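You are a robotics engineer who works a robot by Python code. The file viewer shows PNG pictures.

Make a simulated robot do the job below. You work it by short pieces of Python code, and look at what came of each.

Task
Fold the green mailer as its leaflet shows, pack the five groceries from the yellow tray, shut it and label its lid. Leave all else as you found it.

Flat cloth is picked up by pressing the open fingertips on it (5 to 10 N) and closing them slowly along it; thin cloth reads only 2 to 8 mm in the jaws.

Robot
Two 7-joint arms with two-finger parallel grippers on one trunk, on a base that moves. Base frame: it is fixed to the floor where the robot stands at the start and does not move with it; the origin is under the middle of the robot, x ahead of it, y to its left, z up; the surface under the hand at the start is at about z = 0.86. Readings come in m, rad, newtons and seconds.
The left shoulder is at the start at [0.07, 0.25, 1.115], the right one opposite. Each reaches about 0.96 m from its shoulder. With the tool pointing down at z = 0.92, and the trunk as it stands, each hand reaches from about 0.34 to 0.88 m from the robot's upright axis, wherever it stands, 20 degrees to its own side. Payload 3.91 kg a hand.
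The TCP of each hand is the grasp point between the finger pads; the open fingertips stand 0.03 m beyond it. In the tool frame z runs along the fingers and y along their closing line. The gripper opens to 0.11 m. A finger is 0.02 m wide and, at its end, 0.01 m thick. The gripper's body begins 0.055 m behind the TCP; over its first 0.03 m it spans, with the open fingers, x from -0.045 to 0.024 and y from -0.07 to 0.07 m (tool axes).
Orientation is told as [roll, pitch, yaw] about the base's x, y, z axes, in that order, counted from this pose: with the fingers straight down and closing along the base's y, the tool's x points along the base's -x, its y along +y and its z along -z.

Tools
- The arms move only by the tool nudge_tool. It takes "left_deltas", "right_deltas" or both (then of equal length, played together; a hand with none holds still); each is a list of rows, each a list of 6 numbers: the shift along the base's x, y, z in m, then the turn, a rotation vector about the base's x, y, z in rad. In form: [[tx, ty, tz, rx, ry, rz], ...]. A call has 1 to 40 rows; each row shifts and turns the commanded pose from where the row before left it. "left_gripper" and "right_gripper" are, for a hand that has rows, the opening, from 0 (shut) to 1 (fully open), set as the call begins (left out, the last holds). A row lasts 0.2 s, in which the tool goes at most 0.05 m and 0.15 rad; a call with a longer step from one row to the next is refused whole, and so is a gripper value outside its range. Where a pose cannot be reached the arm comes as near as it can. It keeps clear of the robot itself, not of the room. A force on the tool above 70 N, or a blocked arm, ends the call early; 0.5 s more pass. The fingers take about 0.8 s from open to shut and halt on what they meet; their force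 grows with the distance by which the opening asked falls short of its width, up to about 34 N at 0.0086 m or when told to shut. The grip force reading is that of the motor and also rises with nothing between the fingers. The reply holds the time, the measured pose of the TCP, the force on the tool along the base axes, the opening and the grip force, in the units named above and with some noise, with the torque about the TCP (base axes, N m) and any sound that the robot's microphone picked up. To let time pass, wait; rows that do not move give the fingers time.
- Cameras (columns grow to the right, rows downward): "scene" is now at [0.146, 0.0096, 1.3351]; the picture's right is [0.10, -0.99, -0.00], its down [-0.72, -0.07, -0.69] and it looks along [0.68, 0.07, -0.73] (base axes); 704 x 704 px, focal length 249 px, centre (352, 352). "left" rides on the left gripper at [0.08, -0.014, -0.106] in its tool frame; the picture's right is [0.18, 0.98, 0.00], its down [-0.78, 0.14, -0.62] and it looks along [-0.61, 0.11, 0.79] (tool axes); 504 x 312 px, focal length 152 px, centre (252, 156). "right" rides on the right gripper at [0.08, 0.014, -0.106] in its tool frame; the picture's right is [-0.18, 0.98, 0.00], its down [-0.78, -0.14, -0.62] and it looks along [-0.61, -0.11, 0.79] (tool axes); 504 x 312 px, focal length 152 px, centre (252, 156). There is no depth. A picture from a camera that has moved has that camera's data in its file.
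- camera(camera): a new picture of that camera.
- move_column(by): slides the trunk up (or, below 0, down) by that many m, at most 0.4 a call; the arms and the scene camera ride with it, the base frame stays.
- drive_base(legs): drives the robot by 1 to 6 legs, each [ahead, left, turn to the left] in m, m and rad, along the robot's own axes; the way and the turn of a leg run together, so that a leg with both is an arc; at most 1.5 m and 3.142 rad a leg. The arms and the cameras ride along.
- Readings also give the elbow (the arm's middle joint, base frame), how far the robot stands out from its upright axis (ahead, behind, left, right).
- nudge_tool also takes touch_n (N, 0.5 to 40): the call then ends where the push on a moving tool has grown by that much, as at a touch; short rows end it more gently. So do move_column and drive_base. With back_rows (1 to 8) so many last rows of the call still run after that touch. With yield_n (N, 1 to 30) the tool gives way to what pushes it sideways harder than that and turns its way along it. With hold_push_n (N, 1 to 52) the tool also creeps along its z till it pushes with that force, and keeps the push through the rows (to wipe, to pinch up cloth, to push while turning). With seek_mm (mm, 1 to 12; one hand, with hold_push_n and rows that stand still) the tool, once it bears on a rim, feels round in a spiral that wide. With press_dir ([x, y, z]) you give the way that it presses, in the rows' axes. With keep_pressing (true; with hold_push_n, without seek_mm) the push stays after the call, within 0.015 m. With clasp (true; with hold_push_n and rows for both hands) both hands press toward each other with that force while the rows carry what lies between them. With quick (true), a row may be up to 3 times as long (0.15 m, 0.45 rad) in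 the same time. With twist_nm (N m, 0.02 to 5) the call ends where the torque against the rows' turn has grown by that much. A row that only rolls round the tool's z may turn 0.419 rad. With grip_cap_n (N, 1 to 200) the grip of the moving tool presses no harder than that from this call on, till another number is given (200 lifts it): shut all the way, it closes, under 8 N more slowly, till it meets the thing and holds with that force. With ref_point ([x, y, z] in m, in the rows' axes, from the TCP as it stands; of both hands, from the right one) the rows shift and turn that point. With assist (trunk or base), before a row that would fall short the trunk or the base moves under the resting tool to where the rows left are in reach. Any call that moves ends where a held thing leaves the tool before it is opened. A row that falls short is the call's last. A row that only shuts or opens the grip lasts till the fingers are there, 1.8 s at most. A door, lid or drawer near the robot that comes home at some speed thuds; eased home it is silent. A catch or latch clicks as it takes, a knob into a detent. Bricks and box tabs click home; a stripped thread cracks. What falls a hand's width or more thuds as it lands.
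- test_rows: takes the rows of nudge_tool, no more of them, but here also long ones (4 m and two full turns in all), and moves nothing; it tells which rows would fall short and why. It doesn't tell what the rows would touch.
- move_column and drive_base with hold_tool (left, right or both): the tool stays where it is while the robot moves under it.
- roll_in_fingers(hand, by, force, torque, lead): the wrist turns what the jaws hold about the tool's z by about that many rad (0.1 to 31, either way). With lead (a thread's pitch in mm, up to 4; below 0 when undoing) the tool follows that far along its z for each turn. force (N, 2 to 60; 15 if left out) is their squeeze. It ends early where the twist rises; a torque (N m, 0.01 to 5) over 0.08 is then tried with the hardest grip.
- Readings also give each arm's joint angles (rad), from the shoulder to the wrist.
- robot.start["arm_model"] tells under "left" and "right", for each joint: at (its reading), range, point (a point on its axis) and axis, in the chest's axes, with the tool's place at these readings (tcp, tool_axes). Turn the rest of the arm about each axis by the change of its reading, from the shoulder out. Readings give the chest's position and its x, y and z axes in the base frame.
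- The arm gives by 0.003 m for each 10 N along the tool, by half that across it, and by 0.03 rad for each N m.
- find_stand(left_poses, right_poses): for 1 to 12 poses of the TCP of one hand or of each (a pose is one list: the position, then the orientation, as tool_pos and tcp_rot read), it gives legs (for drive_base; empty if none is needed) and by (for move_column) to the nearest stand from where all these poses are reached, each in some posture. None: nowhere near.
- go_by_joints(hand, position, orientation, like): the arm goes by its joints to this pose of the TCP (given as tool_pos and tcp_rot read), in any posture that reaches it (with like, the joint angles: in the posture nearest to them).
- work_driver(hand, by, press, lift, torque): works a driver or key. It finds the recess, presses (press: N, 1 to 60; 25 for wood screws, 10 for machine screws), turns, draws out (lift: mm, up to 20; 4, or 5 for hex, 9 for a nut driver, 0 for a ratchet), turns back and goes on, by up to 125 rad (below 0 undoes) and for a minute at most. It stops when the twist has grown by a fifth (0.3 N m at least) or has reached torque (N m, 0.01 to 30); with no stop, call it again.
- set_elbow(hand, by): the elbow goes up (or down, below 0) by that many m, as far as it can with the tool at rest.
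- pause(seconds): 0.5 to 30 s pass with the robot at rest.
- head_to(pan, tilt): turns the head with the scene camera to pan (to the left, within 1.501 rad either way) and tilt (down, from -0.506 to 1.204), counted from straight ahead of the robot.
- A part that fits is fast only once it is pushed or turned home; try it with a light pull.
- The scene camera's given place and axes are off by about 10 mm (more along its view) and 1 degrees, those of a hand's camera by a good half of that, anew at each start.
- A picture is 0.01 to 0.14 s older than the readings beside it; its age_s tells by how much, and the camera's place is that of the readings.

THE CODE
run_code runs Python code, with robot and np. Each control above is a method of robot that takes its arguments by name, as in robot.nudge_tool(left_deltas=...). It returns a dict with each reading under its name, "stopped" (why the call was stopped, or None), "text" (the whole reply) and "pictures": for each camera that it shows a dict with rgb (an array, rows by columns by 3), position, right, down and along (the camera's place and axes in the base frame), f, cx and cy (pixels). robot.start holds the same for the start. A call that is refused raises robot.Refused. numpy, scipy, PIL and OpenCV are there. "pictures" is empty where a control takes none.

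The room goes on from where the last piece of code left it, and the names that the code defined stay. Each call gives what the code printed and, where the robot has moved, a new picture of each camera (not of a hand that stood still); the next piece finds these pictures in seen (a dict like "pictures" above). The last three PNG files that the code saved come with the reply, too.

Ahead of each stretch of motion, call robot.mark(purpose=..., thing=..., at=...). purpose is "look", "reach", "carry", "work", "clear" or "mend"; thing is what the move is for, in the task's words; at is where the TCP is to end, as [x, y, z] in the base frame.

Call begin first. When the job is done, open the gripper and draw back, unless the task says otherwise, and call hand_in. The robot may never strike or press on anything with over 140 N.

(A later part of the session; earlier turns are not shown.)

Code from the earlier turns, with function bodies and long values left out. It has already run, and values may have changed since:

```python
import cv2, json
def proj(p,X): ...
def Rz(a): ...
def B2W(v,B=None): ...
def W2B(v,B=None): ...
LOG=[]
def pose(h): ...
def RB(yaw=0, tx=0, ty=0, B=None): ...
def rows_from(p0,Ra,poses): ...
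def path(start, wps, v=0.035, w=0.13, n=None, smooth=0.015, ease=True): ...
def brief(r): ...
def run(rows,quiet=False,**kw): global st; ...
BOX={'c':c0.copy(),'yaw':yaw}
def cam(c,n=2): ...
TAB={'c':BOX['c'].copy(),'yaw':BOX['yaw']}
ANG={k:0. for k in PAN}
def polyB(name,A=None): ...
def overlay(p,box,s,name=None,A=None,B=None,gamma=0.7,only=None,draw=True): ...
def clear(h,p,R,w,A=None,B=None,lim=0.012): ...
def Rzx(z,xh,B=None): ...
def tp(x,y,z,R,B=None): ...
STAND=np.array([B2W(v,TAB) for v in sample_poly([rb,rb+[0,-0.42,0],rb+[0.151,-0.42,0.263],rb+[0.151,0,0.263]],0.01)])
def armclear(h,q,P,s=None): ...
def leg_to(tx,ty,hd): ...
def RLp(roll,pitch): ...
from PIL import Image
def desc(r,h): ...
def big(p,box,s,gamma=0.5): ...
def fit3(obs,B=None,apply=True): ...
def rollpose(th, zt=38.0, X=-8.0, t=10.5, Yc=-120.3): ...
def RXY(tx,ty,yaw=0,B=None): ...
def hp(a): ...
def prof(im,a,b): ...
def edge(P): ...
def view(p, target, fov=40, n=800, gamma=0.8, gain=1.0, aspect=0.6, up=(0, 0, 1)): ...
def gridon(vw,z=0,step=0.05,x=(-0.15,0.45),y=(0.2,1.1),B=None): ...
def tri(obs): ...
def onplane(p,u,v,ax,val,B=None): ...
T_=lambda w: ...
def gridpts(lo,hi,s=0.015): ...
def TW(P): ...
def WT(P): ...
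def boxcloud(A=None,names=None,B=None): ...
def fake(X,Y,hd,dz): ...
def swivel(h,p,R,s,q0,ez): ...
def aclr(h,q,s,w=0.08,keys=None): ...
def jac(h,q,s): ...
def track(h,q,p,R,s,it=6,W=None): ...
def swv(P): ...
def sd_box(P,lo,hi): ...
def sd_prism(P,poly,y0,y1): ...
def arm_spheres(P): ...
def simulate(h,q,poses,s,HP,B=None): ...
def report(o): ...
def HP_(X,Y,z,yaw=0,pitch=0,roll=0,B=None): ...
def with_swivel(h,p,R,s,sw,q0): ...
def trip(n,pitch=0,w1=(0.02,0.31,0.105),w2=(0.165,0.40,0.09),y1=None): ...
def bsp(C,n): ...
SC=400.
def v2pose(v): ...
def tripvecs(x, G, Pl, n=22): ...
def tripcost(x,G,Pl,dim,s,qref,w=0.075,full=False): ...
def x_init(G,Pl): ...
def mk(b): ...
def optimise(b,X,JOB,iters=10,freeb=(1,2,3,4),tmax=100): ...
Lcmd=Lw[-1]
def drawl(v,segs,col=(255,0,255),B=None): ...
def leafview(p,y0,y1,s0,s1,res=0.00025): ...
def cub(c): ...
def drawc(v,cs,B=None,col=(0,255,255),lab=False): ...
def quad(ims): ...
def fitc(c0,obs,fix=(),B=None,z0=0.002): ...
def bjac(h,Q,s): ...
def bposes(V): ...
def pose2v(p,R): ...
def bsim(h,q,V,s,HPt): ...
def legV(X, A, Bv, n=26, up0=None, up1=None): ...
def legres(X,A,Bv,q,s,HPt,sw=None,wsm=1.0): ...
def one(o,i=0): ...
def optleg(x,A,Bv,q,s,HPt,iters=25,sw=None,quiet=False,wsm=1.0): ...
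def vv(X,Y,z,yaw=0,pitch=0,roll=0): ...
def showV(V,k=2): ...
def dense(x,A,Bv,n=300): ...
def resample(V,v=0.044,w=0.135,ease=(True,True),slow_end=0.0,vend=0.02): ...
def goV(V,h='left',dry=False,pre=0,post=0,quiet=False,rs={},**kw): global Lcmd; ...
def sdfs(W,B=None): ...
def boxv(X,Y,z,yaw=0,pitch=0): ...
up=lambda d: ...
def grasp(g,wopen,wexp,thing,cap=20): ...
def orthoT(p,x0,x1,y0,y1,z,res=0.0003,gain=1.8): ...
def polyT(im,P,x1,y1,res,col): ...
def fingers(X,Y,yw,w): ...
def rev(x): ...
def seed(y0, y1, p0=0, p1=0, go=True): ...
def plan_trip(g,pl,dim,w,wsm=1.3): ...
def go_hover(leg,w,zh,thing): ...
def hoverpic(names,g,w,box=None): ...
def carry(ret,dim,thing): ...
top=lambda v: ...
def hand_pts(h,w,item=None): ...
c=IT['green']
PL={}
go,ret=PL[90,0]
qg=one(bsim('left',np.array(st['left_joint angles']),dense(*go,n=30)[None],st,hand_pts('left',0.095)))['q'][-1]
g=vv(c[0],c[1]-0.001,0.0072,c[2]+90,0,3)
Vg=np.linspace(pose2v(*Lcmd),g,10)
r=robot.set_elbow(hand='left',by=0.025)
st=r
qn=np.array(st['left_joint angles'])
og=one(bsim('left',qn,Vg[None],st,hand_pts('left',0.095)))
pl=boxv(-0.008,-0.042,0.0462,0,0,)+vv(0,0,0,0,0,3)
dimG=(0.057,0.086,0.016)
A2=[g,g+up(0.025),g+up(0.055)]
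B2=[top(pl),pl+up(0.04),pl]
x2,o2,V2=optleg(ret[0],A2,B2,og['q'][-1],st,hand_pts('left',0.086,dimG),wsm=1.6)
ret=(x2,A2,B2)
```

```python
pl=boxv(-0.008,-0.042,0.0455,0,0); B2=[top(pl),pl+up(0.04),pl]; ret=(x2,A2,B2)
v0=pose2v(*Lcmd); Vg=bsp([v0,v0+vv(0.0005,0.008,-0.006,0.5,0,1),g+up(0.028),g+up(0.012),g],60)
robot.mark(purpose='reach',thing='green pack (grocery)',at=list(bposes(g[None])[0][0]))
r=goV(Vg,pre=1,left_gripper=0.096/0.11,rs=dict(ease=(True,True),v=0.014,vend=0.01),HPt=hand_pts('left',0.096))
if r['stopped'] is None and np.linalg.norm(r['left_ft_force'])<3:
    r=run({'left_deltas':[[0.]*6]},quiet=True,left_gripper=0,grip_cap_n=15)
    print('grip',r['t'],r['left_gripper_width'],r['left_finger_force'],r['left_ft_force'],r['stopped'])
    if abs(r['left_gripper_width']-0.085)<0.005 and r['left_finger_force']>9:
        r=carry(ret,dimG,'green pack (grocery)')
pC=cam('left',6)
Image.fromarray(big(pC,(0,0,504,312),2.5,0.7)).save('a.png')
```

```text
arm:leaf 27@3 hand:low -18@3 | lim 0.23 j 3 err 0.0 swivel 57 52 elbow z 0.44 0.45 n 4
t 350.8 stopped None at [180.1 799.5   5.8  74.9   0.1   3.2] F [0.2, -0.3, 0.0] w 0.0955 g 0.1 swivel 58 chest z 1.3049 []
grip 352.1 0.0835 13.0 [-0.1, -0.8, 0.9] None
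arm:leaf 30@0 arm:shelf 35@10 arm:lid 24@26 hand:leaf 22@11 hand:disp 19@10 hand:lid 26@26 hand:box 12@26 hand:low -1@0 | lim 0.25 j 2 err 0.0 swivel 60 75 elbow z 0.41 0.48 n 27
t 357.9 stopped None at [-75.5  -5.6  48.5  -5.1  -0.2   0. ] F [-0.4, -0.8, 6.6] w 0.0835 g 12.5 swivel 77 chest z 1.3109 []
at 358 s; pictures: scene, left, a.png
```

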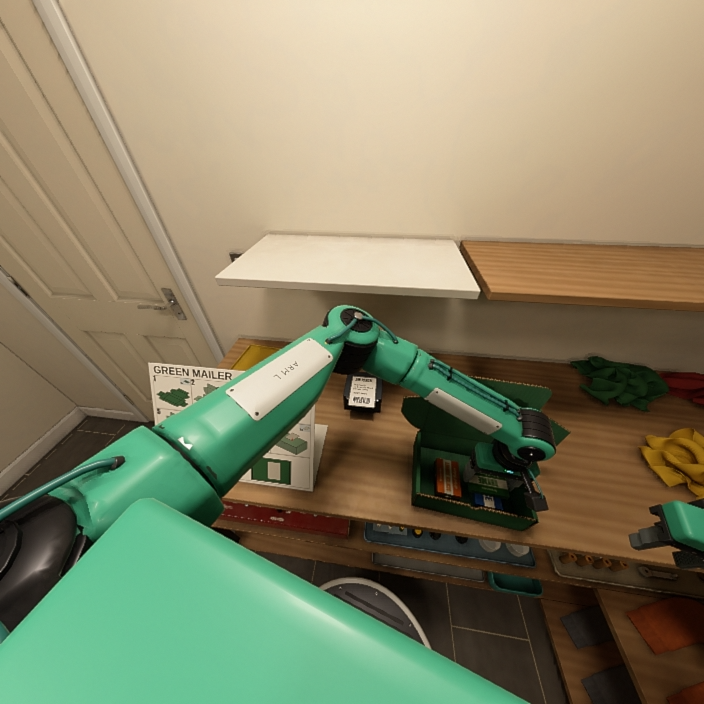

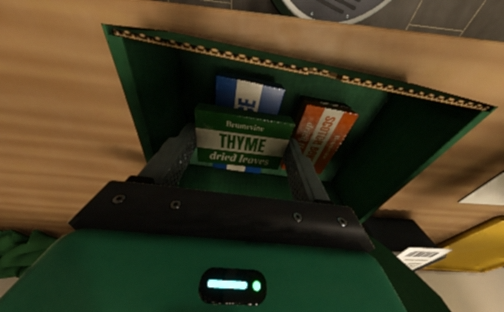

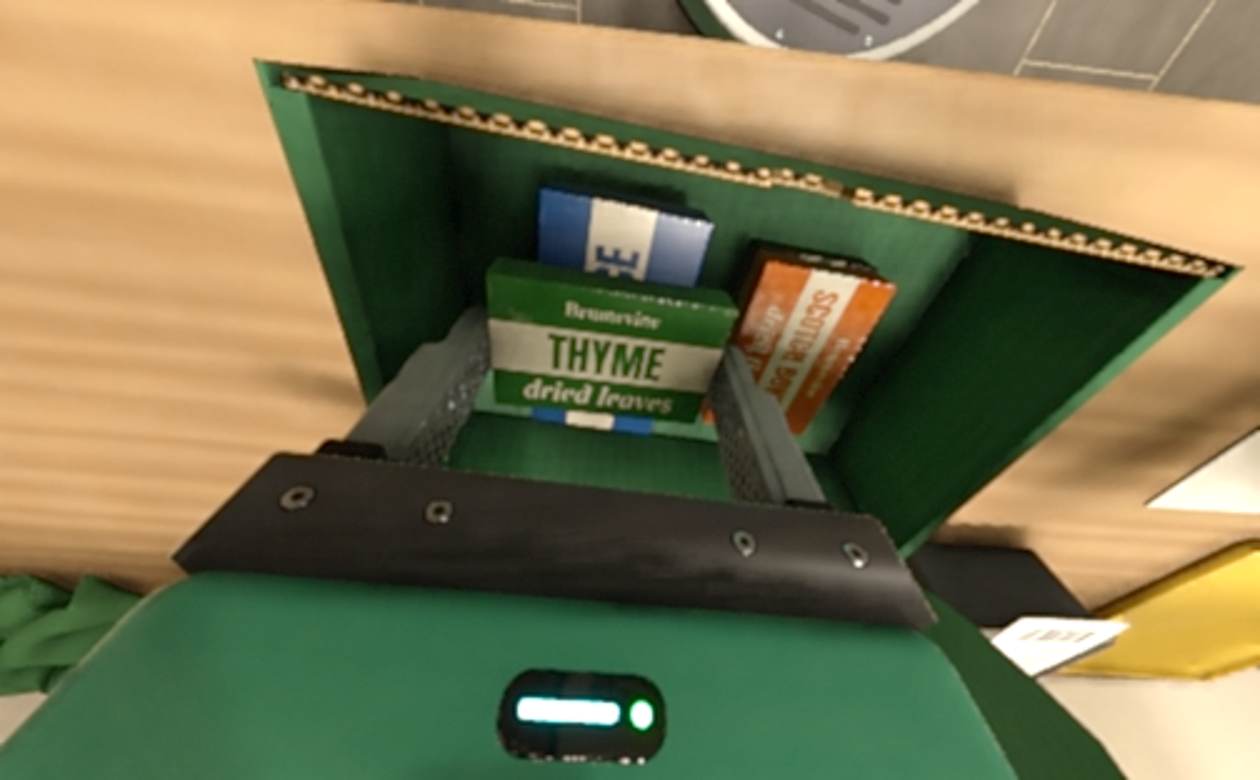

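```python
def lidax(al):
    a=np.radians(al); return np.array([-np.cos(a),0,np.sin(a)]),np.array([-np.sin(a),0,-np.cos(a)])
HZ=np.array([79,0,74.])
def mkpose(tip,z,xh,B=None):
    R=Rzx(z,xh,B); return tp(*(np.array(tip)/1000),R,B)
def wingpose(h,phi,al,beta=40,s0=104,d0=46,back=0,B=None,side=0):
    sg=1 if h=='left' else -1; es,ed=lidax(al); f=np.radians(phi); b=np.radians(beta)
    ew=np.array([0,sg,0])*np.cos(f)+ed*np.sin(f); nw=np.array([0,sg,0])*np.sin(f)-ed*np.cos(f)   # nw: outer normal
    ax=np.cos(b)*es+np.sin(b)*ew
    return mkpose(HZ+[0,sg*111,0]+s0*es+d0*ew+back*ax+side*nw,-ax,-np.sin(b)*es+np.cos(b)*ew,B)
def tuckside(phi,al=90,r=38,Y=-87,back=0,flip=1,B=None,lean=0):
    es,ed=lidax(al); f=np.radians(phi); et=es*np.cos(f)+ed*np.sin(f); l=np.radians(lean)
    ax=np.array([0,-1.,0])*np.cos(l)+et*np.sin(l)
    return mkpose(HZ+155*es+r*et+[0,Y,0]+back*ax,-ax,flip*et,B)
def pusher(phi,al,r=40,Y=-25,off=0,rel=0,B=None):
    es,ed=lidax(al); f=np.radians(phi); et=es*np.cos(f)+ed*np.sin(f); nt=es*np.sin(f)-ed*np.cos(f); l=np.radians(rel)
    ax=nt*np.cos(l)+et*np.sin(l)
    return mkpose(HZ+155*es+r*et+(1.5+off)*nt+[0,Y,0],-ax,et,B)
def simP(h,q,wps,s,w=0.03,start=None,B=None,**kw):
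    p0=start or jac(h,q,s)[:2]; ps=path(p0,wps,**kw); o=simulate(h,q,ps,s,hand_pts(h,w),B)
    for k in ('arm:lid','hand:lid'): o['c'].pop(k)
    o['swd']=np.linalg.norm(o['P'][:,5]-o['P'][:,1],axis=1); return o
def rep2(n,o): print(f"  {n:10s} swd {o['swd'].min():.2f}-{o['swd'].max():.2f} q",o['q'][-1].round(1),end=' '); report(o)
def labelpose(tip,pitch,camleft=1,B=None,yaw=0):
    a=np.radians(pitch); z=Rz(np.radians(yaw))@[np.cos(a),0,-np.sin(a)]; return mkpose(tip,z,Rz(np.radians(yaw))@[0,camleft,0],B)
qL0=np.array(st['left_joint angles']); qR0=np.array(st['right_joint angles'])
def tryStand(X,Y,hd,dz,flip=1,cl=1):
    s=fake(X,Y,hd,dz); print('stand',X,Y,hd,dz)
    o=simP('right',qR0,[tuckside(0,back=60,flip=flip),tuckside(0,flip=flip)],s); rep2('R tuck0',o)
    o=simP('right',o['q'][-1],[tuckside(a,flip=flip) for a in(30,60,90,120)],s); rep2('R tuck120',o)
    o=simP('right',o['q'][-1],[tuckside(90,back=70,flip=flip),wingpose('right',18,90,back=50),wingpose('right',18,90)],s); rep2('R wing0',o)
    o=simP('right',o['q'][-1],[wingpose('right',a,90) for a in(45,72,99)]+[wingpose('right',99,a) for a in(70,50,35)],s); rep2('R wing99',o)
    o=simP('right',o['q'][-1],[wingpose('right',99,35,back=60),pusher(60,35,off=25),pusher(60,35),pusher(106,35),pusher(104,20)],s); rep2('R push',o)
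    q=track('left',qL0,*tp(-0.03,0.0,0.13,RB(0)),st)
    for t in np.linspace(0,1,8): q=track('left',q,*tp(-0.03,0.1*t,0.13,RB(0)),fake(-0.5+(X+0.5)*t,0.276+(Y-0.276)*t,-14+(hd+14)*t,dz*t))
    o=simP('left',q,[wingpose('left',0,90,back=50),wingpose('left',0,90)],s); rep2('L wing0',o)
    o=simP('left',o['q'][-1],[wingpose('left',a,90) for a in(33,66,99)]+[wingpose('left',99,a) for a in(70,50,35)],s); rep2('L wing99',o)
    o=simP('left',o['q'][-1],[wingpose('left',99,35,back=60),tp(-0.06,0.1,0.2,RB(0,0,-40)),tp(-0.01,0.05,0.15,RB(0,0,-25)),tp(-0.045,0.04,0.078,RB(0,0,-10))],s); rep2('L press',o)
    o=simP('left',o['q'][-1],[tp(-0.045,0.1,0.12,RB(0,0,-20)),labelpose((40,290,80),25,cl,TAB),labelpose((108,295,66),20,cl,TAB)],s); rep2('L label',o)
    o=simP('left',o['q'][-1],[labelpose((40,290,120),20,cl,TAB),labelpose((-40,-30,90),20,cl)],s); rep2('L lay',o)
for X in (-0.60,-0.68): tryStand(X,0.08,-5,0.0)
tryStand(-0.64,0.08,-5,-0.1,flip=-1,cl=-1)
```

```text
stand -0.6 0.08 -5 0.0
  R tuck0    swd 0.35-0.58 q [ 1.1  0.8 -1.3  1.6 -0.2  0.9 -1.7]  | lim 0.22 j 4 err 0.0 swivel -86 -97 elbow z 0.32 0.44 n 19
  R tuck120  swd 0.55-0.57 q [ 0.7  0.7 -0.9  1.6 -0.6  1.  -3.6]  | lim -0.64 j 7 err 0.0 swivel -98 -117 elbow z 0.21 0.32 n 18
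  R wing0    swd 0.49-0.57 q [ 1.   0.9 -1.1  1.8 -1.6  1.  -3.6]  | lim -0.63 j 7 err 0.0 swivel -116 -104 elbow z 0.22 0.34 n 20
  R wing99   swd 0.37-0.49 q [ 0.7  0.5 -1.8  2.  -4.2  1.7 -1.2]  | lim -1.3 j 5 err 0.0 swivel -104 -113 elbow z 0.17 0.32 n 20
  R push     swd 0.34-0.46 q [ 0.7  0.4 -1.8  2.  -4.   1.7 -1.5]  | lim -1.39 j 5 err 0.0 swivel -115 -122 elbow z 0.15 0.17 n 21
  L wing0    swd 0.46-0.56 q [ 1.4  0.9 -1.7  1.6  2.1 -1.  -1. ] hand:leaf 12@13 arm:shelf 35@13 hand:shelf 56@13 | lim 0.54 j 4 err 0.0 swivel 74 86 elbow z 0.41 0.48 n 16
  L wing99   swd 0.37-0.55 q [ 1.1  0.4 -2.3  2.  -0.6 -2.1  2.2] hand:leaf 41@0 | lim -0.06 j 6 err 0.1 swivel 85 81 elbow z 0.27 0.45 n 22
  L press    swd 0.31-0.46 q [ 1.3  0.5 -1.7  2.   1.1 -1.5  1.6]  | lim -0.19 j 6 err 0.0 swivel 83 94 elbow z 0.25 0.39 n 15
  L label    swd 0.40-0.51 q [ 1.5  0.7 -2.4  1.8 -0.2 -1.2  0.8] hand:leaf 12@16 hand:disp -15@17 | lim 0.16 j 3 err 0.0 swivel 94 55 elbow z 0.35 0.43 n 18
  L lay      swd 0.41-0.50 q [ 1.3  0.1 -2.2  2.  -0.  -1.9  0.6] hand:leaf 12@0 hand:disp -5@0 | lim 0.12 j 6 err 0.0 swivel 56 83 elbow z 0.32 0.44 n 13
stand -0.68 0.08 -5 0.0
  R tuck0    swd 0.35-0.66 q [ 1.1  0.6 -1.3  1.2 -0.3  1.  -1.7]  | lim 0.22 j 4 err 0.0 swivel -86 -101 elbow z 0.32 0.44 n 19
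  R tuck120  swd 0.63-0.65 q [ 0.8  0.6 -0.9  1.3 -0.7  1.1 -3.6]  | lim -0.65 j 7 err 0.0 swivel -102 -122 elbow z 0.22 0.31 n 18
  R wing0    swd 0.56-0.64 q [ 1.1  0.8 -1.2  1.6 -1.5  1.1 -3.8]  | lim -0.76 j 7 err 0.1 swivel -121 -106 elbow z 0.22 0.34 n 20
  R wing99   swd 0.44-0.56 q [ 0.8  0.5 -1.7  1.8 -4.1  1.6 -1.2]  | lim -1.19 j 5 err 0.0 swivel -106 -108 elbow z 0.19 0.33 n 20
  R push     swd 0.39-0.50 q [ 0.8  0.4 -1.7  1.9 -3.9  1.6 -1.4]  | lim -1.26 j 5 err 0.0 swivel -109 -115 elbow z 0.17 0.22 n 21
  L wing0    swd 0.54-0.64 q [ 1.4  0.7 -1.5  1.3  2.1 -1.1 -1.2] hand:leaf 12@13 arm:shelf 35@13 hand:shelf 56@13 | lim 0.64 j 3 err 0.0 swivel 75 91 elbow z 0.39 0.47 n 16
  L wing99   swd 0.43-0.62 q [ 1.1  0.4 -2.1  1.8 -0.6 -1.8  2.2] hand:leaf 41@0 | lim 0.18 j 6 err 0.0 swivel 90 81 elbow z 0.28 0.44 n 22
  L press    swd 0.37-0.53 q [ 1.4  0.4 -1.7  1.7  1.2 -1.3  1.4]  | lim 0.06 j 6 err 0.0 swivel 82 89 elbow z 0.26 0.42 n 15
  L label    swd 0.46-0.58 q [ 1.5  0.6 -2.3  1.6 -0.2 -1.   0.7] hand:leaf 12@16 hand:disp -15@17 | lim 0.23 j 3 err 0.0 swivel 89 56 elbow z 0.38 0.43 n 18
  L lay      swd 0.47-0.56 q [ 1.3  0.1 -2.2  1.9  0.  -1.7  0.6] hand:leaf 12@0 hand:disp -5@0 | lim 0.23 j 3 err 0.0 swivel 56 76 elbow z 0.35 0.44 n 13
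stand -0.64 0.08 -5 -0.1
  R tuck0    swd 0.34-0.60 q [ 1.1  0.7 -1.1  1.5 -0.5  0.9 -4.5]  | lim -1.56 j 7 err 0.0 swivel -86 -110 elbow z 0.22 0.34 n 19
  R tuck120  swd 0.56-0.59 q [ 0.7  0.6 -0.6  1.6 -0.9  1.1 -6.5]  | lim -3.46 j 7 err 0.0 swivel -110 -130 elbow z 0.11 0.22 n 18
  R wing0    swd 0.50-0.57 q [ 1.4  0.9 -1.4  1.7 -1.3  1.  -3.6]  | lim -3.4 j 7 err 0.1 swivel -129 -96 elbow z 0.12 0.33 n 21
  R wing99   swd 0.36-0.52 q [ 1.3  0.4 -2.1  2.1 -3.7  2.  -1. ]  | lim -0.8 j 5 err 0.0 swivel -96 -81 elbow z 0.23 0.34 n 20
  R push     swd 0.32-0.40 q [ 1.2  0.3 -2.1  2.2 -3.5  2.  -1.2]  | lim -0.87 j 5 err 0.0 swivel -82 -89 elbow z 0.21 0.26 n 21
  L wing0    swd 0.49-0.59 q [ 1.5  0.8 -1.5  1.5  2.1 -1.2 -1. ] arm:leaf 51@15 hand:leaf 12@13 arm:shelf 35@13 hand:shelf 56@13 | lim 0.64 j 6 err 0.0 swivel 77 94 elbow z 0.33 0.42 n 16
  L wing99   swd 0.36-0.58 q [ 1.4  0.4 -2.3  2.1 -0.4 -2.1  2.2] arm:leaf 55@0 hand:leaf 41@0 | lim -0.05 j 6 err 0.0 swivel 93 73 elbow z 0.27 0.38 n 22
  L press    swd 0.30-0.47 q [ 1.5  0.5 -1.6  1.9  1.3 -1.5  1.5]  | lim -0.19 j 6 err 0.0 swivel 74 89 elbow z 0.25 0.38 n 15
  L label    swd 0.39-0.49 q [ 1.   0.9 -1.4  1.9 -0.1 -1.   3.1] arm:leaf 53@18 hand:disp -15@18 | lim -0.1 j 7 err 0.0 swivel 89 97 elbow z 0.2 0.34 n 19
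  L lay      swd 0.39-0.48 q [ 0.9  0.3 -1.5  2.1 -0.3 -1.8  3. ] hand:disp -5@0 | lim -0.1 j 7 err 0.0 swivel 97 118 elbow z 0.11 0.22 n 13
at 358 s; pictures: none, as the robot has not moved
```

```python
def flipq(q): q=np.array(q,float); q[4]+=np.pi; q[5]*=-1; q[6]+=np.pi; return q
def AN(**k): A=dict(ANG); A.update(k); return A
def showclear(n,h,P,w,A,lim=0.012,skip=()):
    c={k:v for k,v in clear(h,*P,w,A=A,lim=lim).items() if not (k[0] in 'fF' and k.split(':')[1] in skip)}
    print('    ',n,c)
BETA=38; S0,D0=104,46
def wp_(h,phi,al,**k): return wingpose(h,phi,al,beta=BETA,**{**dict(s0=S0,d0=D0),**k})
def tk(phi,**k): return tuckside(phi,**{**dict(r=36,Y=-72,lean=50,flip=-1),**k})
def tryStand(X,Y,hd,dz):
    s=fake(X,Y,hd,dz); print('stand',X,Y,hd,dz)
    o=simP('right',flipq(qR0),[tk(0,back=60),tk(0)],s); rep2('R tuck0',o)
    o=simP('right',o['q'][-1],[tk(a) for a in(30,60,90,120)],s); rep2('R tuck120',o)
    o=simP('right',o['q'][-1],[tk(75,back=70),wp_('right',18,90,s0=165,d0=60),wp_('right',18,90)],s); rep2('R wing0',o)
    o=simP('right',o['q'][-1],[wp_('right',a,90) for a in(45,72,99)]+[wp_('right',99,a) for a in(70,50,35)],s); rep2('R wing99',o)
    o=simP('right',o['q'][-1],[wp_('right',99,35,back=60),pusher(60,35,off=25,rel=15),pusher(60,35,rel=15),pusher(106,35,rel=5),pusher(104,20,rel=-10)],s); rep2('R push',o)
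    q=track('left',qL0,*tp(-0.03,0.12,0.2,RB(0)),st,it=12)
    for t in np.linspace(0,1,8): q=track('left',q,*tp(-0.03,0.12,0.2,RB(0)),fake(-0.5+(X+0.5)*t,0.276+(Y-0.276)*t,-14+(hd+14)*t,dz*t))
    o=simP('left',q,[wp_('left',0,90,s0=165),wp_('left',0,90)],s); rep2('L wing0',o)
    o=simP('left',o['q'][-1],[wp_('left',a,90) for a in(33,66,99)]+[wp_('left',99,a) for a in(70,50,35)],s); rep2('L wing99',o)
for X,dz in ((-0.68,0),(-0.71,-0.03),(-0.66,0.03)): tryStand(X,0.085,-5,dz)
for a in (0,60,90,120): showclear(f'tuck {a}','right',tk(a),0.003,AN(tuck=a),skip=('tuck',))
for ph,al in ((18,90),(60,90),(99,90),(99,60),(99,35)):
    for h in('left','right'): showclear(f'{h} wing {ph} {al}',h,wp_(h,ph,al),0.003,AN(tuck=60,wL=ph,wR=ph,lid=90-al),skip=('wL','wR'))
print(Rz(-BOX['yaw'])@tk(0)[1])
```

```text
stand -0.68 0.085 -5 0
  R tuck0    swd 0.34-0.63 q [ 1.4  0.6 -1.3  1.4  1.9 -1.2 -0.9] hand:shelf 49@16 | lim 0.19 j 4 err 0.0 swivel -86 -102 elbow z 0.39 0.44 n 17
  R tuck120  swd 0.46-0.61 q [ 0.2  0.3 -0.4  1.6 -0.7  0.4 -0.8] hand:shelf 60@0 | lim 0.55 j 4 err 0.1 swivel -102 -157 elbow z 0.08 0.39 n 18
  R wing0    swd 0.41-0.58 q [ 1.4  0.8 -1.5  1.6  1.8 -0.9 -0.6]  | lim 0.38 j 4 err 0.1 swivel -153 -91 elbow z 0.08 0.42 n 20
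  R wing99   swd 0.44-0.57 q [ 1.1  0.4 -2.1  1.8 -0.6 -1.8  2.2]  | lim 0.2 j 6 err 0.0 swivel -90 -85 elbow z 0.27 0.42 n 20
  R push     swd 0.39-0.49 q [ 1.1  0.3 -2.   2.  -0.3 -1.7  1.9]  | lim 0.09 j 6 err 0.0 swivel -87 -94 elbow z 0.25 0.32 n 17
  L wing0    swd 0.53-0.63 q [ 1.4  0.7 -1.5  1.3  2.  -1.1 -1.1] hand:leaf 41@15 arm:shelf 31@13 hand:shelf 41@12 | lim 0.69 j 6 err 0.0 swivel 76 92 elbow z 0.39 0.5 n 16
  L wing99   swd 0.43-0.62 q [ 1.1  0.4 -2.1  1.9 -0.6 -1.8  2.2] hand:leaf 43@0 | lim 0.19 j 6 err 0.0 swivel 91 82 elbow z 0.28 0.43 n 22
stand -0.71 0.085 -5 -0.03
  R tuck0    swd 0.35-0.66 q [ 1.4  0.5 -1.3  1.2  1.9 -1.3 -0.9] hand:shelf 49@16 | lim 0.19 j 4 err 0.0 swivel -86 -104 elbow z 0.38 0.41 n 17
  R tuck120  swd 0.48-0.64 q [ 0.3  0.3 -0.5  1.6 -0.5  0.3 -0.9] hand:shelf 60@0 | lim 0.61 j 4 err 0.0 swivel -104 -151 elbow z 0.07 0.38 n 18
  R wing0    swd 0.42-0.60 q [ 1.4  0.7 -1.5  1.5  1.8 -1.  -0.7]  | lim 0.43 j 4 err 0.1 swivel -147 -93 elbow z 0.07 0.4 n 20
  R wing99   swd 0.45-0.59 q [ 1.2  0.4 -2.1  1.8 -0.5 -1.8  2.2]  | lim 0.24 j 6 err 0.0 swivel -92 -82 elbow z 0.27 0.4 n 20
  R push     swd 0.40-0.49 q [ 1.2  0.3 -2.   2.  -0.2 -1.7  1.9]  | lim 0.12 j 6 err 0.0 swivel -83 -89 elbow z 0.25 0.33 n 17
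  L wing0    swd 0.56-0.66 q [ 1.4  0.6 -1.5  1.2  2.  -1.2 -1.2] hand:leaf 41@15 arm:shelf 31@13 hand:shelf 41@12 | lim 0.63 j 6 err 0.0 swivel 77 94 elbow z 0.37 0.48 n 16
  L wing99   swd 0.44-0.65 q [ 1.2  0.4 -2.1  1.9 -0.5 -1.8  2.2] hand:leaf 43@0 | lim 0.24 j 6 err 0.0 swivel 94 79 elbow z 0.28 0.42 n 22
stand -0.66 0.085 -5 0.03
  R tuck0    swd 0.34-0.61 q [ 1.3  0.6 -1.3  1.4  1.9 -1.2 -0.9] hand:shelf 49@16 | lim 0.19 j 4 err 0.0 swivel -86 -101 elbow z 0.41 0.47 n 17
  R tuck120  swd 0.45-0.59 q [ 0.1  0.2 -0.3  1.6 -0.7  0.5 -0.8] hand:shelf 60@0 | lim 0.52 j 4 err 0.1 swivel -100 -162 elbow z 0.09 0.41 n 18
  R wing0    swd 0.40-0.56 q [ 1.3  0.8 -1.6  1.6  1.8 -0.8 -0.6]  | lim 0.36 j 4 err 0.1 swivel -158 -89 elbow z 0.1 0.44 n 20
  R wing99   swd 0.43-0.55 q [ 1.   0.4 -2.1  1.8 -0.7 -1.8  2.2]  | lim 0.2 j 6 err 0.0 swivel -88 -89 elbow z 0.27 0.44 n 20
  R push     swd 0.39-0.50 q [ 1.   0.3 -2.   1.9 -0.4 -1.7  1.9]  | lim 0.1 j 6 err 0.0 swivel -91 -99 elbow z 0.25 0.32 n 17
  L wing0    swd 0.51-0.62 q [ 1.4  0.7 -1.6  1.4  2.  -1.  -1.1] hand:leaf 41@15 arm:shelf 31@13 hand:shelf 41@12 | lim 0.66 j 3 err 0.0 swivel 75 89 elbow z 0.41 0.52 n 16
  L wing99   swd 0.43-0.61 q [ 1.   0.4 -2.1  1.8 -0.7 -1.8  2.2] hand:leaf 43@0 | lim 0.18 j 6 err 0.0 swivel 89 85 elbow z 0.28 0.46 n 22
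     tuck 0 {}
     tuck 60 {}
     tuck 90 {}
     tuck 120 {'house:eFR': 7, 'house:sR': 3, 'house:pR': 2, 'house:iR': 3}
     left wing 18 90 {}
     right wing 18 90 {}
     left wing 60 90 {}
     right wing 60 90 {}
     left wing 99 90 {'body:tuck': 5}
     right wing 99 90 {'body:tuck': 5}
     left wing 99 60 {'body:tuck': 5}
     right wing 99 60 {'body:tuck': 5}
     left wing 99 35 {'F+:F': 8, 'F-:F': 10, 'body:tuck': 5, 'F+:eFL': 11, 'F+:sL': 10, 'f+:pL': 10, 'F+:pL': 7, 'f+:iL': 10, 'F+:iL': 7}
     right wing 99 35 {'F+:F': 10, 'F-:F': 8, 'body:tuck': 5, 'F-:eFR': 11, 'F-:sR': 10, 'f-:pR': 11, 'F-:pR': 7, 'f-:iR': 11, 'F-:iR': 7}
[[ 0.     -1.      0.    ]
 [-0.766  -0.      0.6428]
 [-0.6428 -0.     -0.766 ]]
at 358 s; pictures: none, as the robot has not moved
```

```python
def tucktop(phi,al=90,r=33,Y=25,back=0,B=None,side=0):
    es,ed=lidax(al); f=np.radians(phi); et=es*np.cos(f)+ed*np.sin(f); nt=es*np.sin(f)-ed*np.cos(f)
    return mkpose(HZ+155*es+(r+back)*et+side*nt+[0,Y,0],-et,[0,1,0],B)
S0,D0=106,47
Lw=[tp(-0.010,-0.040,0.085,RB(0)),tp(-0.022,-0.01,0.20,RB(-40)),tp(-0.005,0.012,0.305,RB(-78)),tucktop(0,back=50)]
lw=path(Lcmd,Lw,v=0.042,smooth=0.025)
o=simulate('left',qL0,lw,st,hand_pts('left',0.096)); report(o); q=o['q'][-1]
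print([min([99]+list(clear('left',*P,0.096,lim=0.03).values())) for P in lw])
STD=(-0.69,0.085,-5)
for t in np.linspace(0,1,5):
    s=fake(-0.499+(STD[0]+0.499)*t,0.276+(STD[1]-0.276)*t,-13.9+(STD[2]+13.9)*t,0)
    o=simulate('left',q,[lw[-1]],s,hand_pts('left',0.096)); q=o['q'][-1]; print('swd',np.linalg.norm(o['P'][0,5]-o['P'][0,1]).round(2),end=' '); report(o)
pR_=jac('right',qR0,s); print('right hand after',WT(pR_[0]).round(2),'elbow',WT(pR_[2][3]).round(2),armclear('right',qR0,STAND,s))
o=simP('left',q,[tucktop(0)]+[tucktop(a,al=90+a/14) for a in(28,56,84,114)],s); rep2('L tuck',o)
o=simP('left',o['q'][-1],[tucktop(62),tucktop(55,back=48),wp_('left',20,90,s0=175,d0=75),wp_('left',0,90,s0=160,d0=58),wp_('left',0,90)],s); rep2('L wing0',o)
o=simP('left',o['q'][-1],[wp_('left',a,90) for a in(33,66,99)]+[wp_('left',99,a) for a in(70,50,35)],s); rep2('L wing99',o)
for a in (0,60,90,114): showclear(f'tuck {a}','left',tucktop(a,al=90+a/14),0.003,AN(tuck=a,lid=-a/14),skip=('tuck',),lim=0.03)
```

```text
hand:shelf 33@14 arm:lid 30@0 hand:lid 8@5 | lim 0.28 j 2 err 0.0 swivel 78 82 elbow z 0.41 0.53 n 15
[17, 29, 25, 21, 17, 15, 22, 20, 99, 99, 30, 29, 12, 27, 99]
swd 0.6 hand:shelf 33@0 hand:lid 44@0 | lim 0.44 j 6 err 0.0 swivel 82 82 elbow z 0.53 0.53 n 1
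swd 0.61 hand:shelf 33@0 hand:lid 44@0 | lim 0.43 j 6 err 0.0 swivel 83 83 elbow z 0.52 0.52 n 1
swd 0.62 hand:shelf 33@0 hand:lid 44@0 | lim 0.41 j 6 err 0.0 swivel 83 83 elbow z 0.52 0.52 n 1
swd 0.65 hand:shelf 33@0 hand:lid 44@0 | lim 0.4 j 6 err 0.0 swivel 84 84 elbow z 0.52 0.52 n 1
swd 0.68 hand:shelf 33@0 hand:lid 44@0 | lim 0.39 j 6 err 0.0 swivel 84 84 elbow z 0.51 0.51 n 1
right hand after [-0.33 -0.33  0.2 ] elbow [-0.62 -0.57  0.44] {'upper': np.float64(0.436), 'fore': np.float64(0.267), 'hand': np.float64(0.174)}
  L tuck     swd 0.49-0.67 q [ 1.5  0.2 -2.2  1.7 -0.4 -1.7  0.7] hand:shelf 33@0 | lim 0.27 j 6 err 0.0 swivel 84 64 elbow z 0.39 0.51 n 17
  L wing0    swd 0.45-0.64 q [ 1.4  0.7 -1.6  1.3  2.1 -1.1 -1.2] hand:leaf 36@20 arm:shelf 31@19 hand:shelf 43@18 | lim 0.3 j 6 err 0.0 swivel 65 89 elbow z 0.4 0.51 n 22
  L wing99   swd 0.44-0.63 q [ 1.2  0.4 -2.2  1.8 -0.5 -1.8  2.3] hand:leaf 42@0 arm:shelf 60@0 | lim 0.17 j 6 err 0.0 swivel 88 76 elbow z 0.3 0.46 n 22
     tuck 0 {}
     tuck 60 {}
     tuck 90 {}
     tuck 114 {'f-:lid': 27}
at 358 s; pictures: none, as the robot has not moved
```

```python
Lw=[tp(-0.010,-0.040,0.09,RB(0)),tp(-0.036,-0.012,0.20,RB(-38)),tp(-0.015,0.010,0.318,RB(-78)),tucktop(0,back=54)]
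lw=path(Lcmd,Lw,v=0.042,smooth=0.025)
o=simulate('left',qL0,lw,st,hand_pts('left',0.096)); report(o)
cl=[min([99]+list(clear('left',*P,0.096,lim=0.03).values())) for P in lw]; print(cl)
if min(cl)>=14:
    robot.mark(purpose='reach',thing="mailer's tuck flap",at=list(tucktop(0)[0]))
    r=run({'left_deltas':[[0.]*6]+rows_from(*Lcmd,lw)},left_gripper=0.096/0.11,grip_cap_n=200); Lcmd=lw[-1]
    scP=cam('scene',6)
    if r['stopped'] is None:
        r=robot.drive_base(legs=[leg_to(*STD)],hold_tool='left'); st=r; LOG.append(r); brief(r)
        print('robot now',W2B([*st['robot x, y, heading'][:2],0.86],TAB).round(3),np.degrees(st['robot x, y, heading'][2]-TAB['yaw']).round(1))
    sc=cam('scene',6); pH=cam('left',8)
    Bc=B2W([0.0,0,0.12])
    def ovl(p,target,fov,n=800,A=None,only=None,gain=1.5,aspect=1.0,gamma=0.7):
        v=view(p,target,fov,n,gain=gain,aspect=aspect,gamma=gamma); im=v['rgb'].copy()
        for nm in (only or ['base','F','K','lid','tuck','wL','wR','pL','pR']):
            P=polyB(nm,A)
            for i in range(len(P)):
                a,b=P[i],P[(i+1)%len(P)]
                for t in np.linspace(0,1,max(2,int(np.linalg.norm(b-a)/0.005))):
                    w=B2W(a+(b-a)*t)
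                    if (w-v['position'])@v['along']>0.02:
                        u=proj(v,w)
                        if abs(u).max()<1e4: cv2.circle(im,(int(u[0]),int(u[1])),1,(255,255,0),-1)
        return im,v
    Image.fromarray(np.hstack([ovl(scP,Bc,36)[0],ovl(sc,Bc,33)[0]])).save('f.png')
    Image.fromarray(overlay(pH,(0,0,504,312),3,None,only=['base','F','K','lid','tuck','wL','wR','pL','pR'])).save('a.png')
```

```text
hand:shelf 33@14 arm:lid 30@0 hand:lid 19@12 | lim 0.28 j 2 err 0.0 swivel 78 82 elbow z 0.41 0.54 n 15
[16, 99, 29, 28, 27, 28, 99, 99, 99, 99, 99, 99, 22, 99, 99]
t=363.1 stopped=None
 left: B=[ 80.2  24.6 346.8] rpy=[ -0.3  -0.1 -82.7] F_B=[ 0.3  0.4 -0.7] T_B=[0.01 0.03 0.  ] w=0.0965 g=0.0 elb=[0.54 0.44 1.38]
 right: B=[-120.7 -242.   194.7] rpy=[-0.3 -4.7 -5.4] F_B=[ 1.2 -0.2  0.3] T_B=[ 0.02 -0.01 -0.05] w=0.0445 g=0.1 elb=[ 0.18 -0.47  1.3 ]
 >> left joints allow a turn about the tool's z of: [2.967, -3.142] | stops so far: 1, the hardest at 103 N
t=369.2 stopped=None
 left: B=[ 80.3  22.4 345.4] rpy=[  0.   -0.2 -83.1] F_B=[0.3 0.2 0.8] T_B=[0.   0.02 0.02] w=0.0965 g=0.1 elb=[0.34 0.32 1.37]
 right: B=[-231.5 -394.5  195.2] rpy=[-0.4 -4.7  3.1] F_B=[ 0.4 -0.   0. ] T_B=[ 0.02 -0.    0.  ] w=0.0445 g=0.2 elb=[ 0.13 -0.67  1.3 ]
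 >> stops so far: 1, the hardest at 103 N
robot now [-0.696  0.081 -0.002] -5.1
at 369 s; pictures: scene, right, left, f.png, a.png
```

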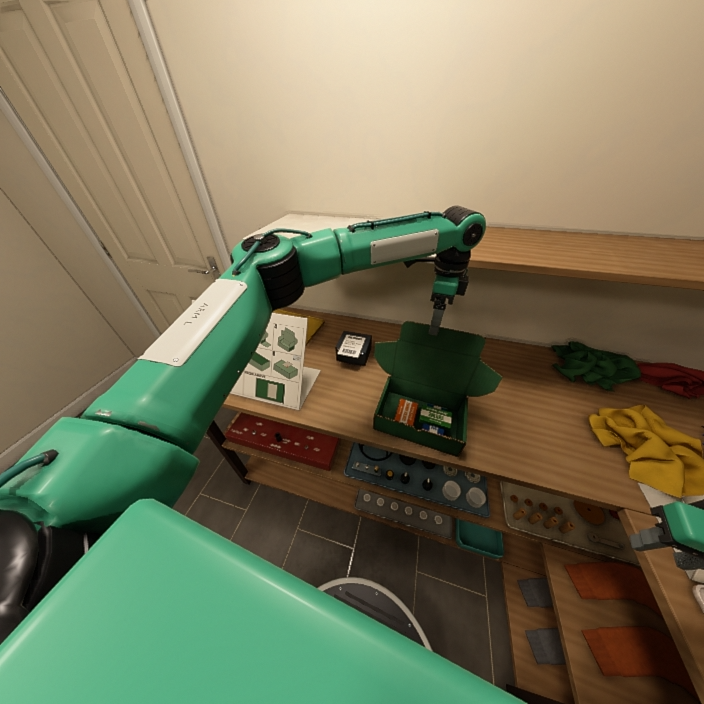

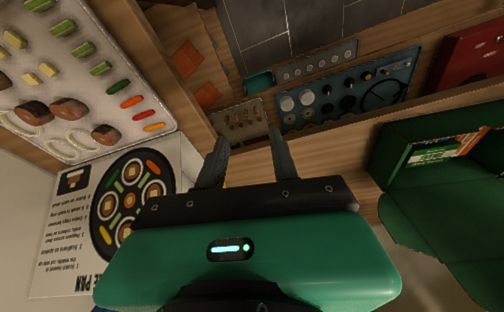

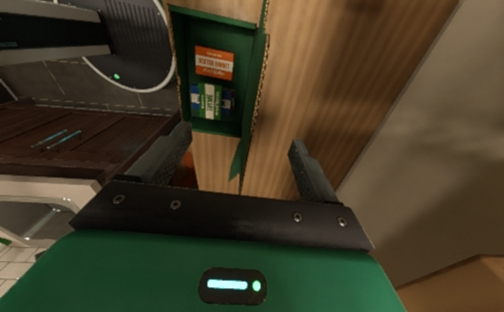

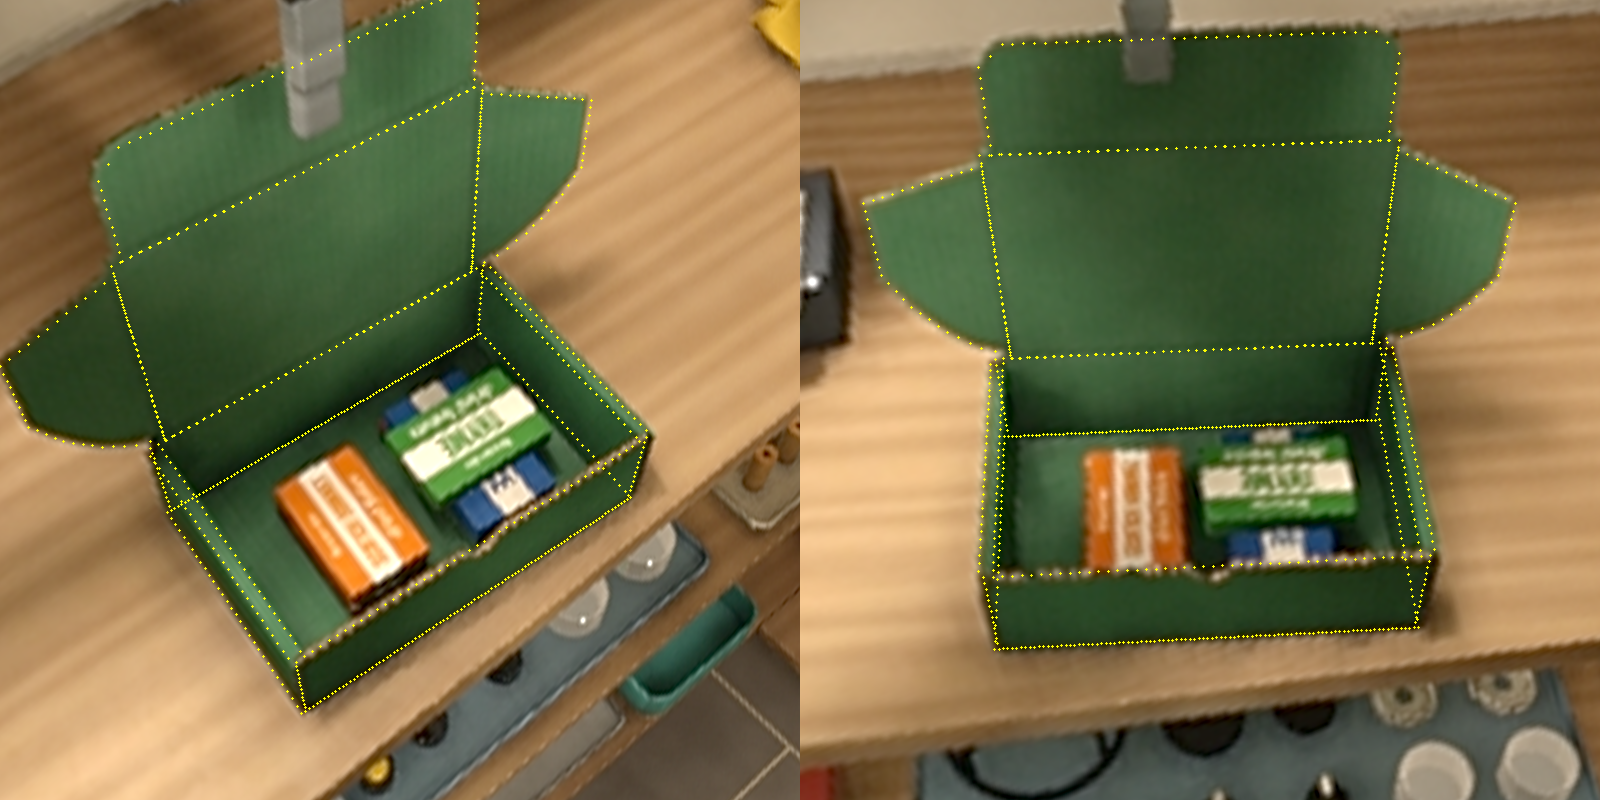

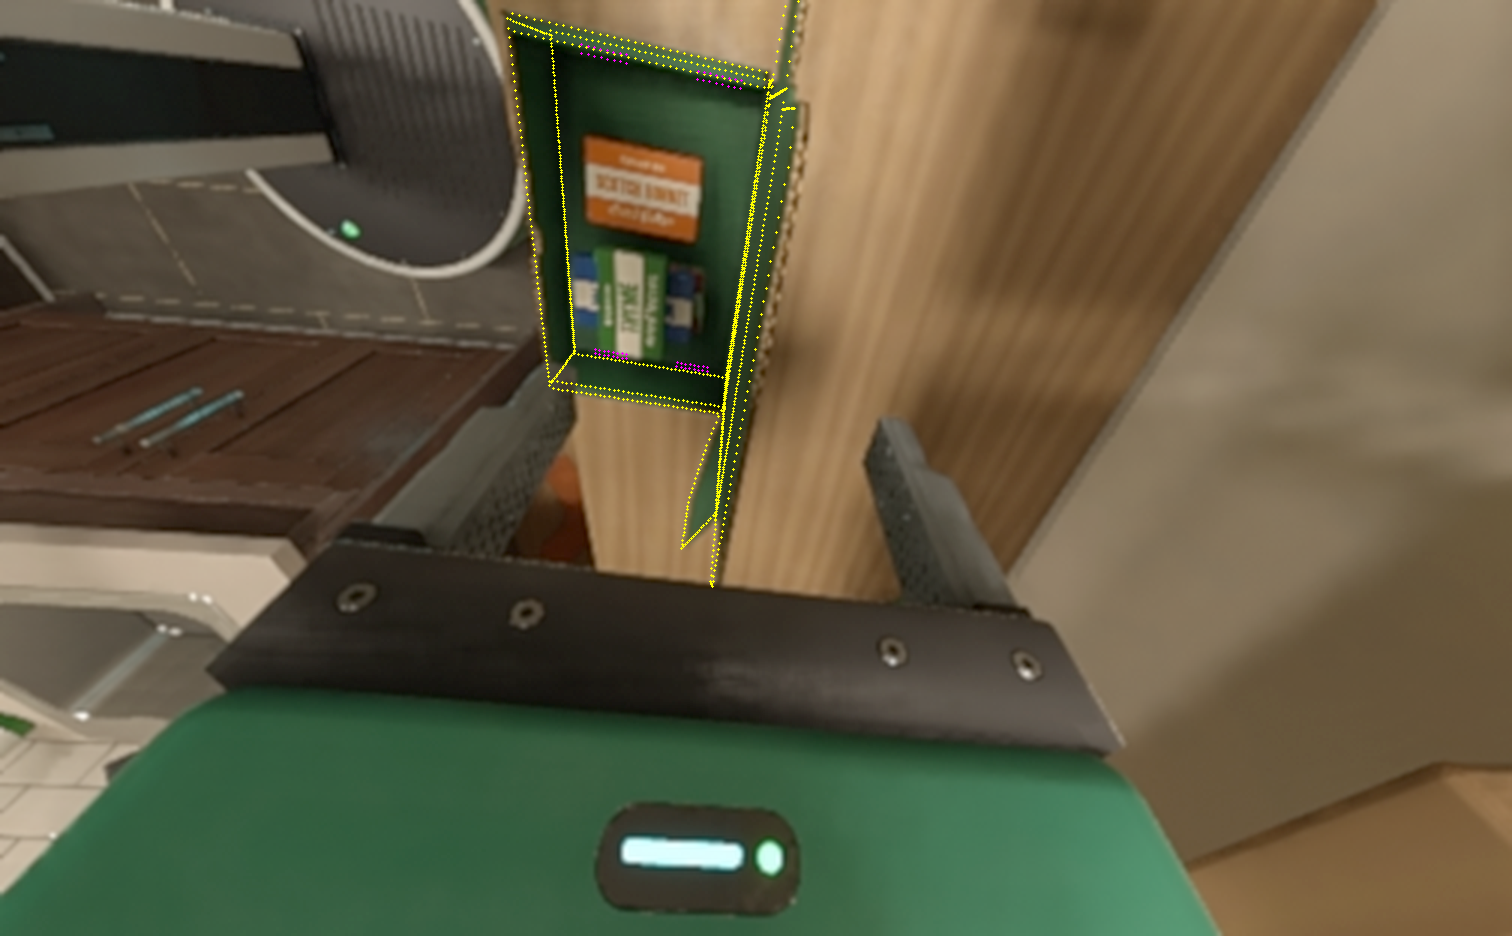

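```python
Lcmd=pose('left')
P0=tucktop(0,al=91)
robot.mark(purpose='reach',thing="mailer's tuck flap",at=list(P0[0]))
r=run({'left_deltas':rows_from(*Lcmd,path(Lcmd,[P0],v=0.025))},left_gripper=0.036/0.11); Lcmd=P0
if r['stopped'] is None and np.linalg.norm(r['left_ft_force'])<3:
    ps=[tucktop(a,al=91+a/23) for a in np.r_[0,4,np.linspace(11,110,14),114]]
    robot.mark(purpose='work',thing="mailer's tuck flap: fold",at=list(ps[-1][0]))
    r=run({'left_deltas':rows_from(*P0,ps)},left_gripper=0,grip_cap_n=28); Lcmd=ps[-1]
sc=cam('scene',6); pH=cam('left',6); pRr=cam('right',6)
A1=AN(tuck=114,lid=-6)
Image.fromarray(np.hstack([ovl(sc,Bc,36,A=A1)[0],ovl(pRr,Bc,60,A=A1)[0]])).save('f.png')
Image.fromarray(overlay(pH,(0,0,504,312),3,None,A=A1,only=['base','F','K','lid','tuck','wL','wR','pL','pR'])).save('a.png')
```

```text
t=370.4 stopped=None
 left: B=[ 81.5  24.5 293. ] rpy=[ -0.7   0.3 -83.1] F_B=[-0.2  0.   0.2] T_B=[ 0.05 -0.02  0.01] w=0.0357 g=0.2 elb=[0.34 0.33 1.34]
 right: B=[-231.4 -394.5  195.1] rpy=[-0.4 -4.7  3.1] F_B=[-0.8 -0.   0.1] T_B=[-0.02  0.01  0.  ] w=0.0445 g=0.0 elb=[ 0.13 -0.67  1.3 ]
 >> left joints allow a turn about the tool's z of: [2.269, -3.665] | stops so far: 1, the hardest at 103 N
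t=375.2 stopped=None
 left: B=[ 33.6  24.4 208.7] rpy=[107.4   0.1 -83. ] F_B=[0.1 1.7 0.3] T_B=[-0.01  0.18 -0.01] w=0.0021 g=34.9 elb=[0.32 0.35 1.22]
 right: B=[-231.3 -394.2  195.2] rpy=[-0.4 -4.7  3.1] F_B=[ 0.2 -0.  -0.9] T_B=[0.03 0.01 0.03] w=0.0445 g=0.0 elb=[ 0.13 -0.67  1.3 ]
 >> left joints allow a turn about the tool's z of: [3.84, -2.793] | stops so far: 1, the hardest at 103 N
at 375 s; pictures: scene, left, f.png, a.png
```

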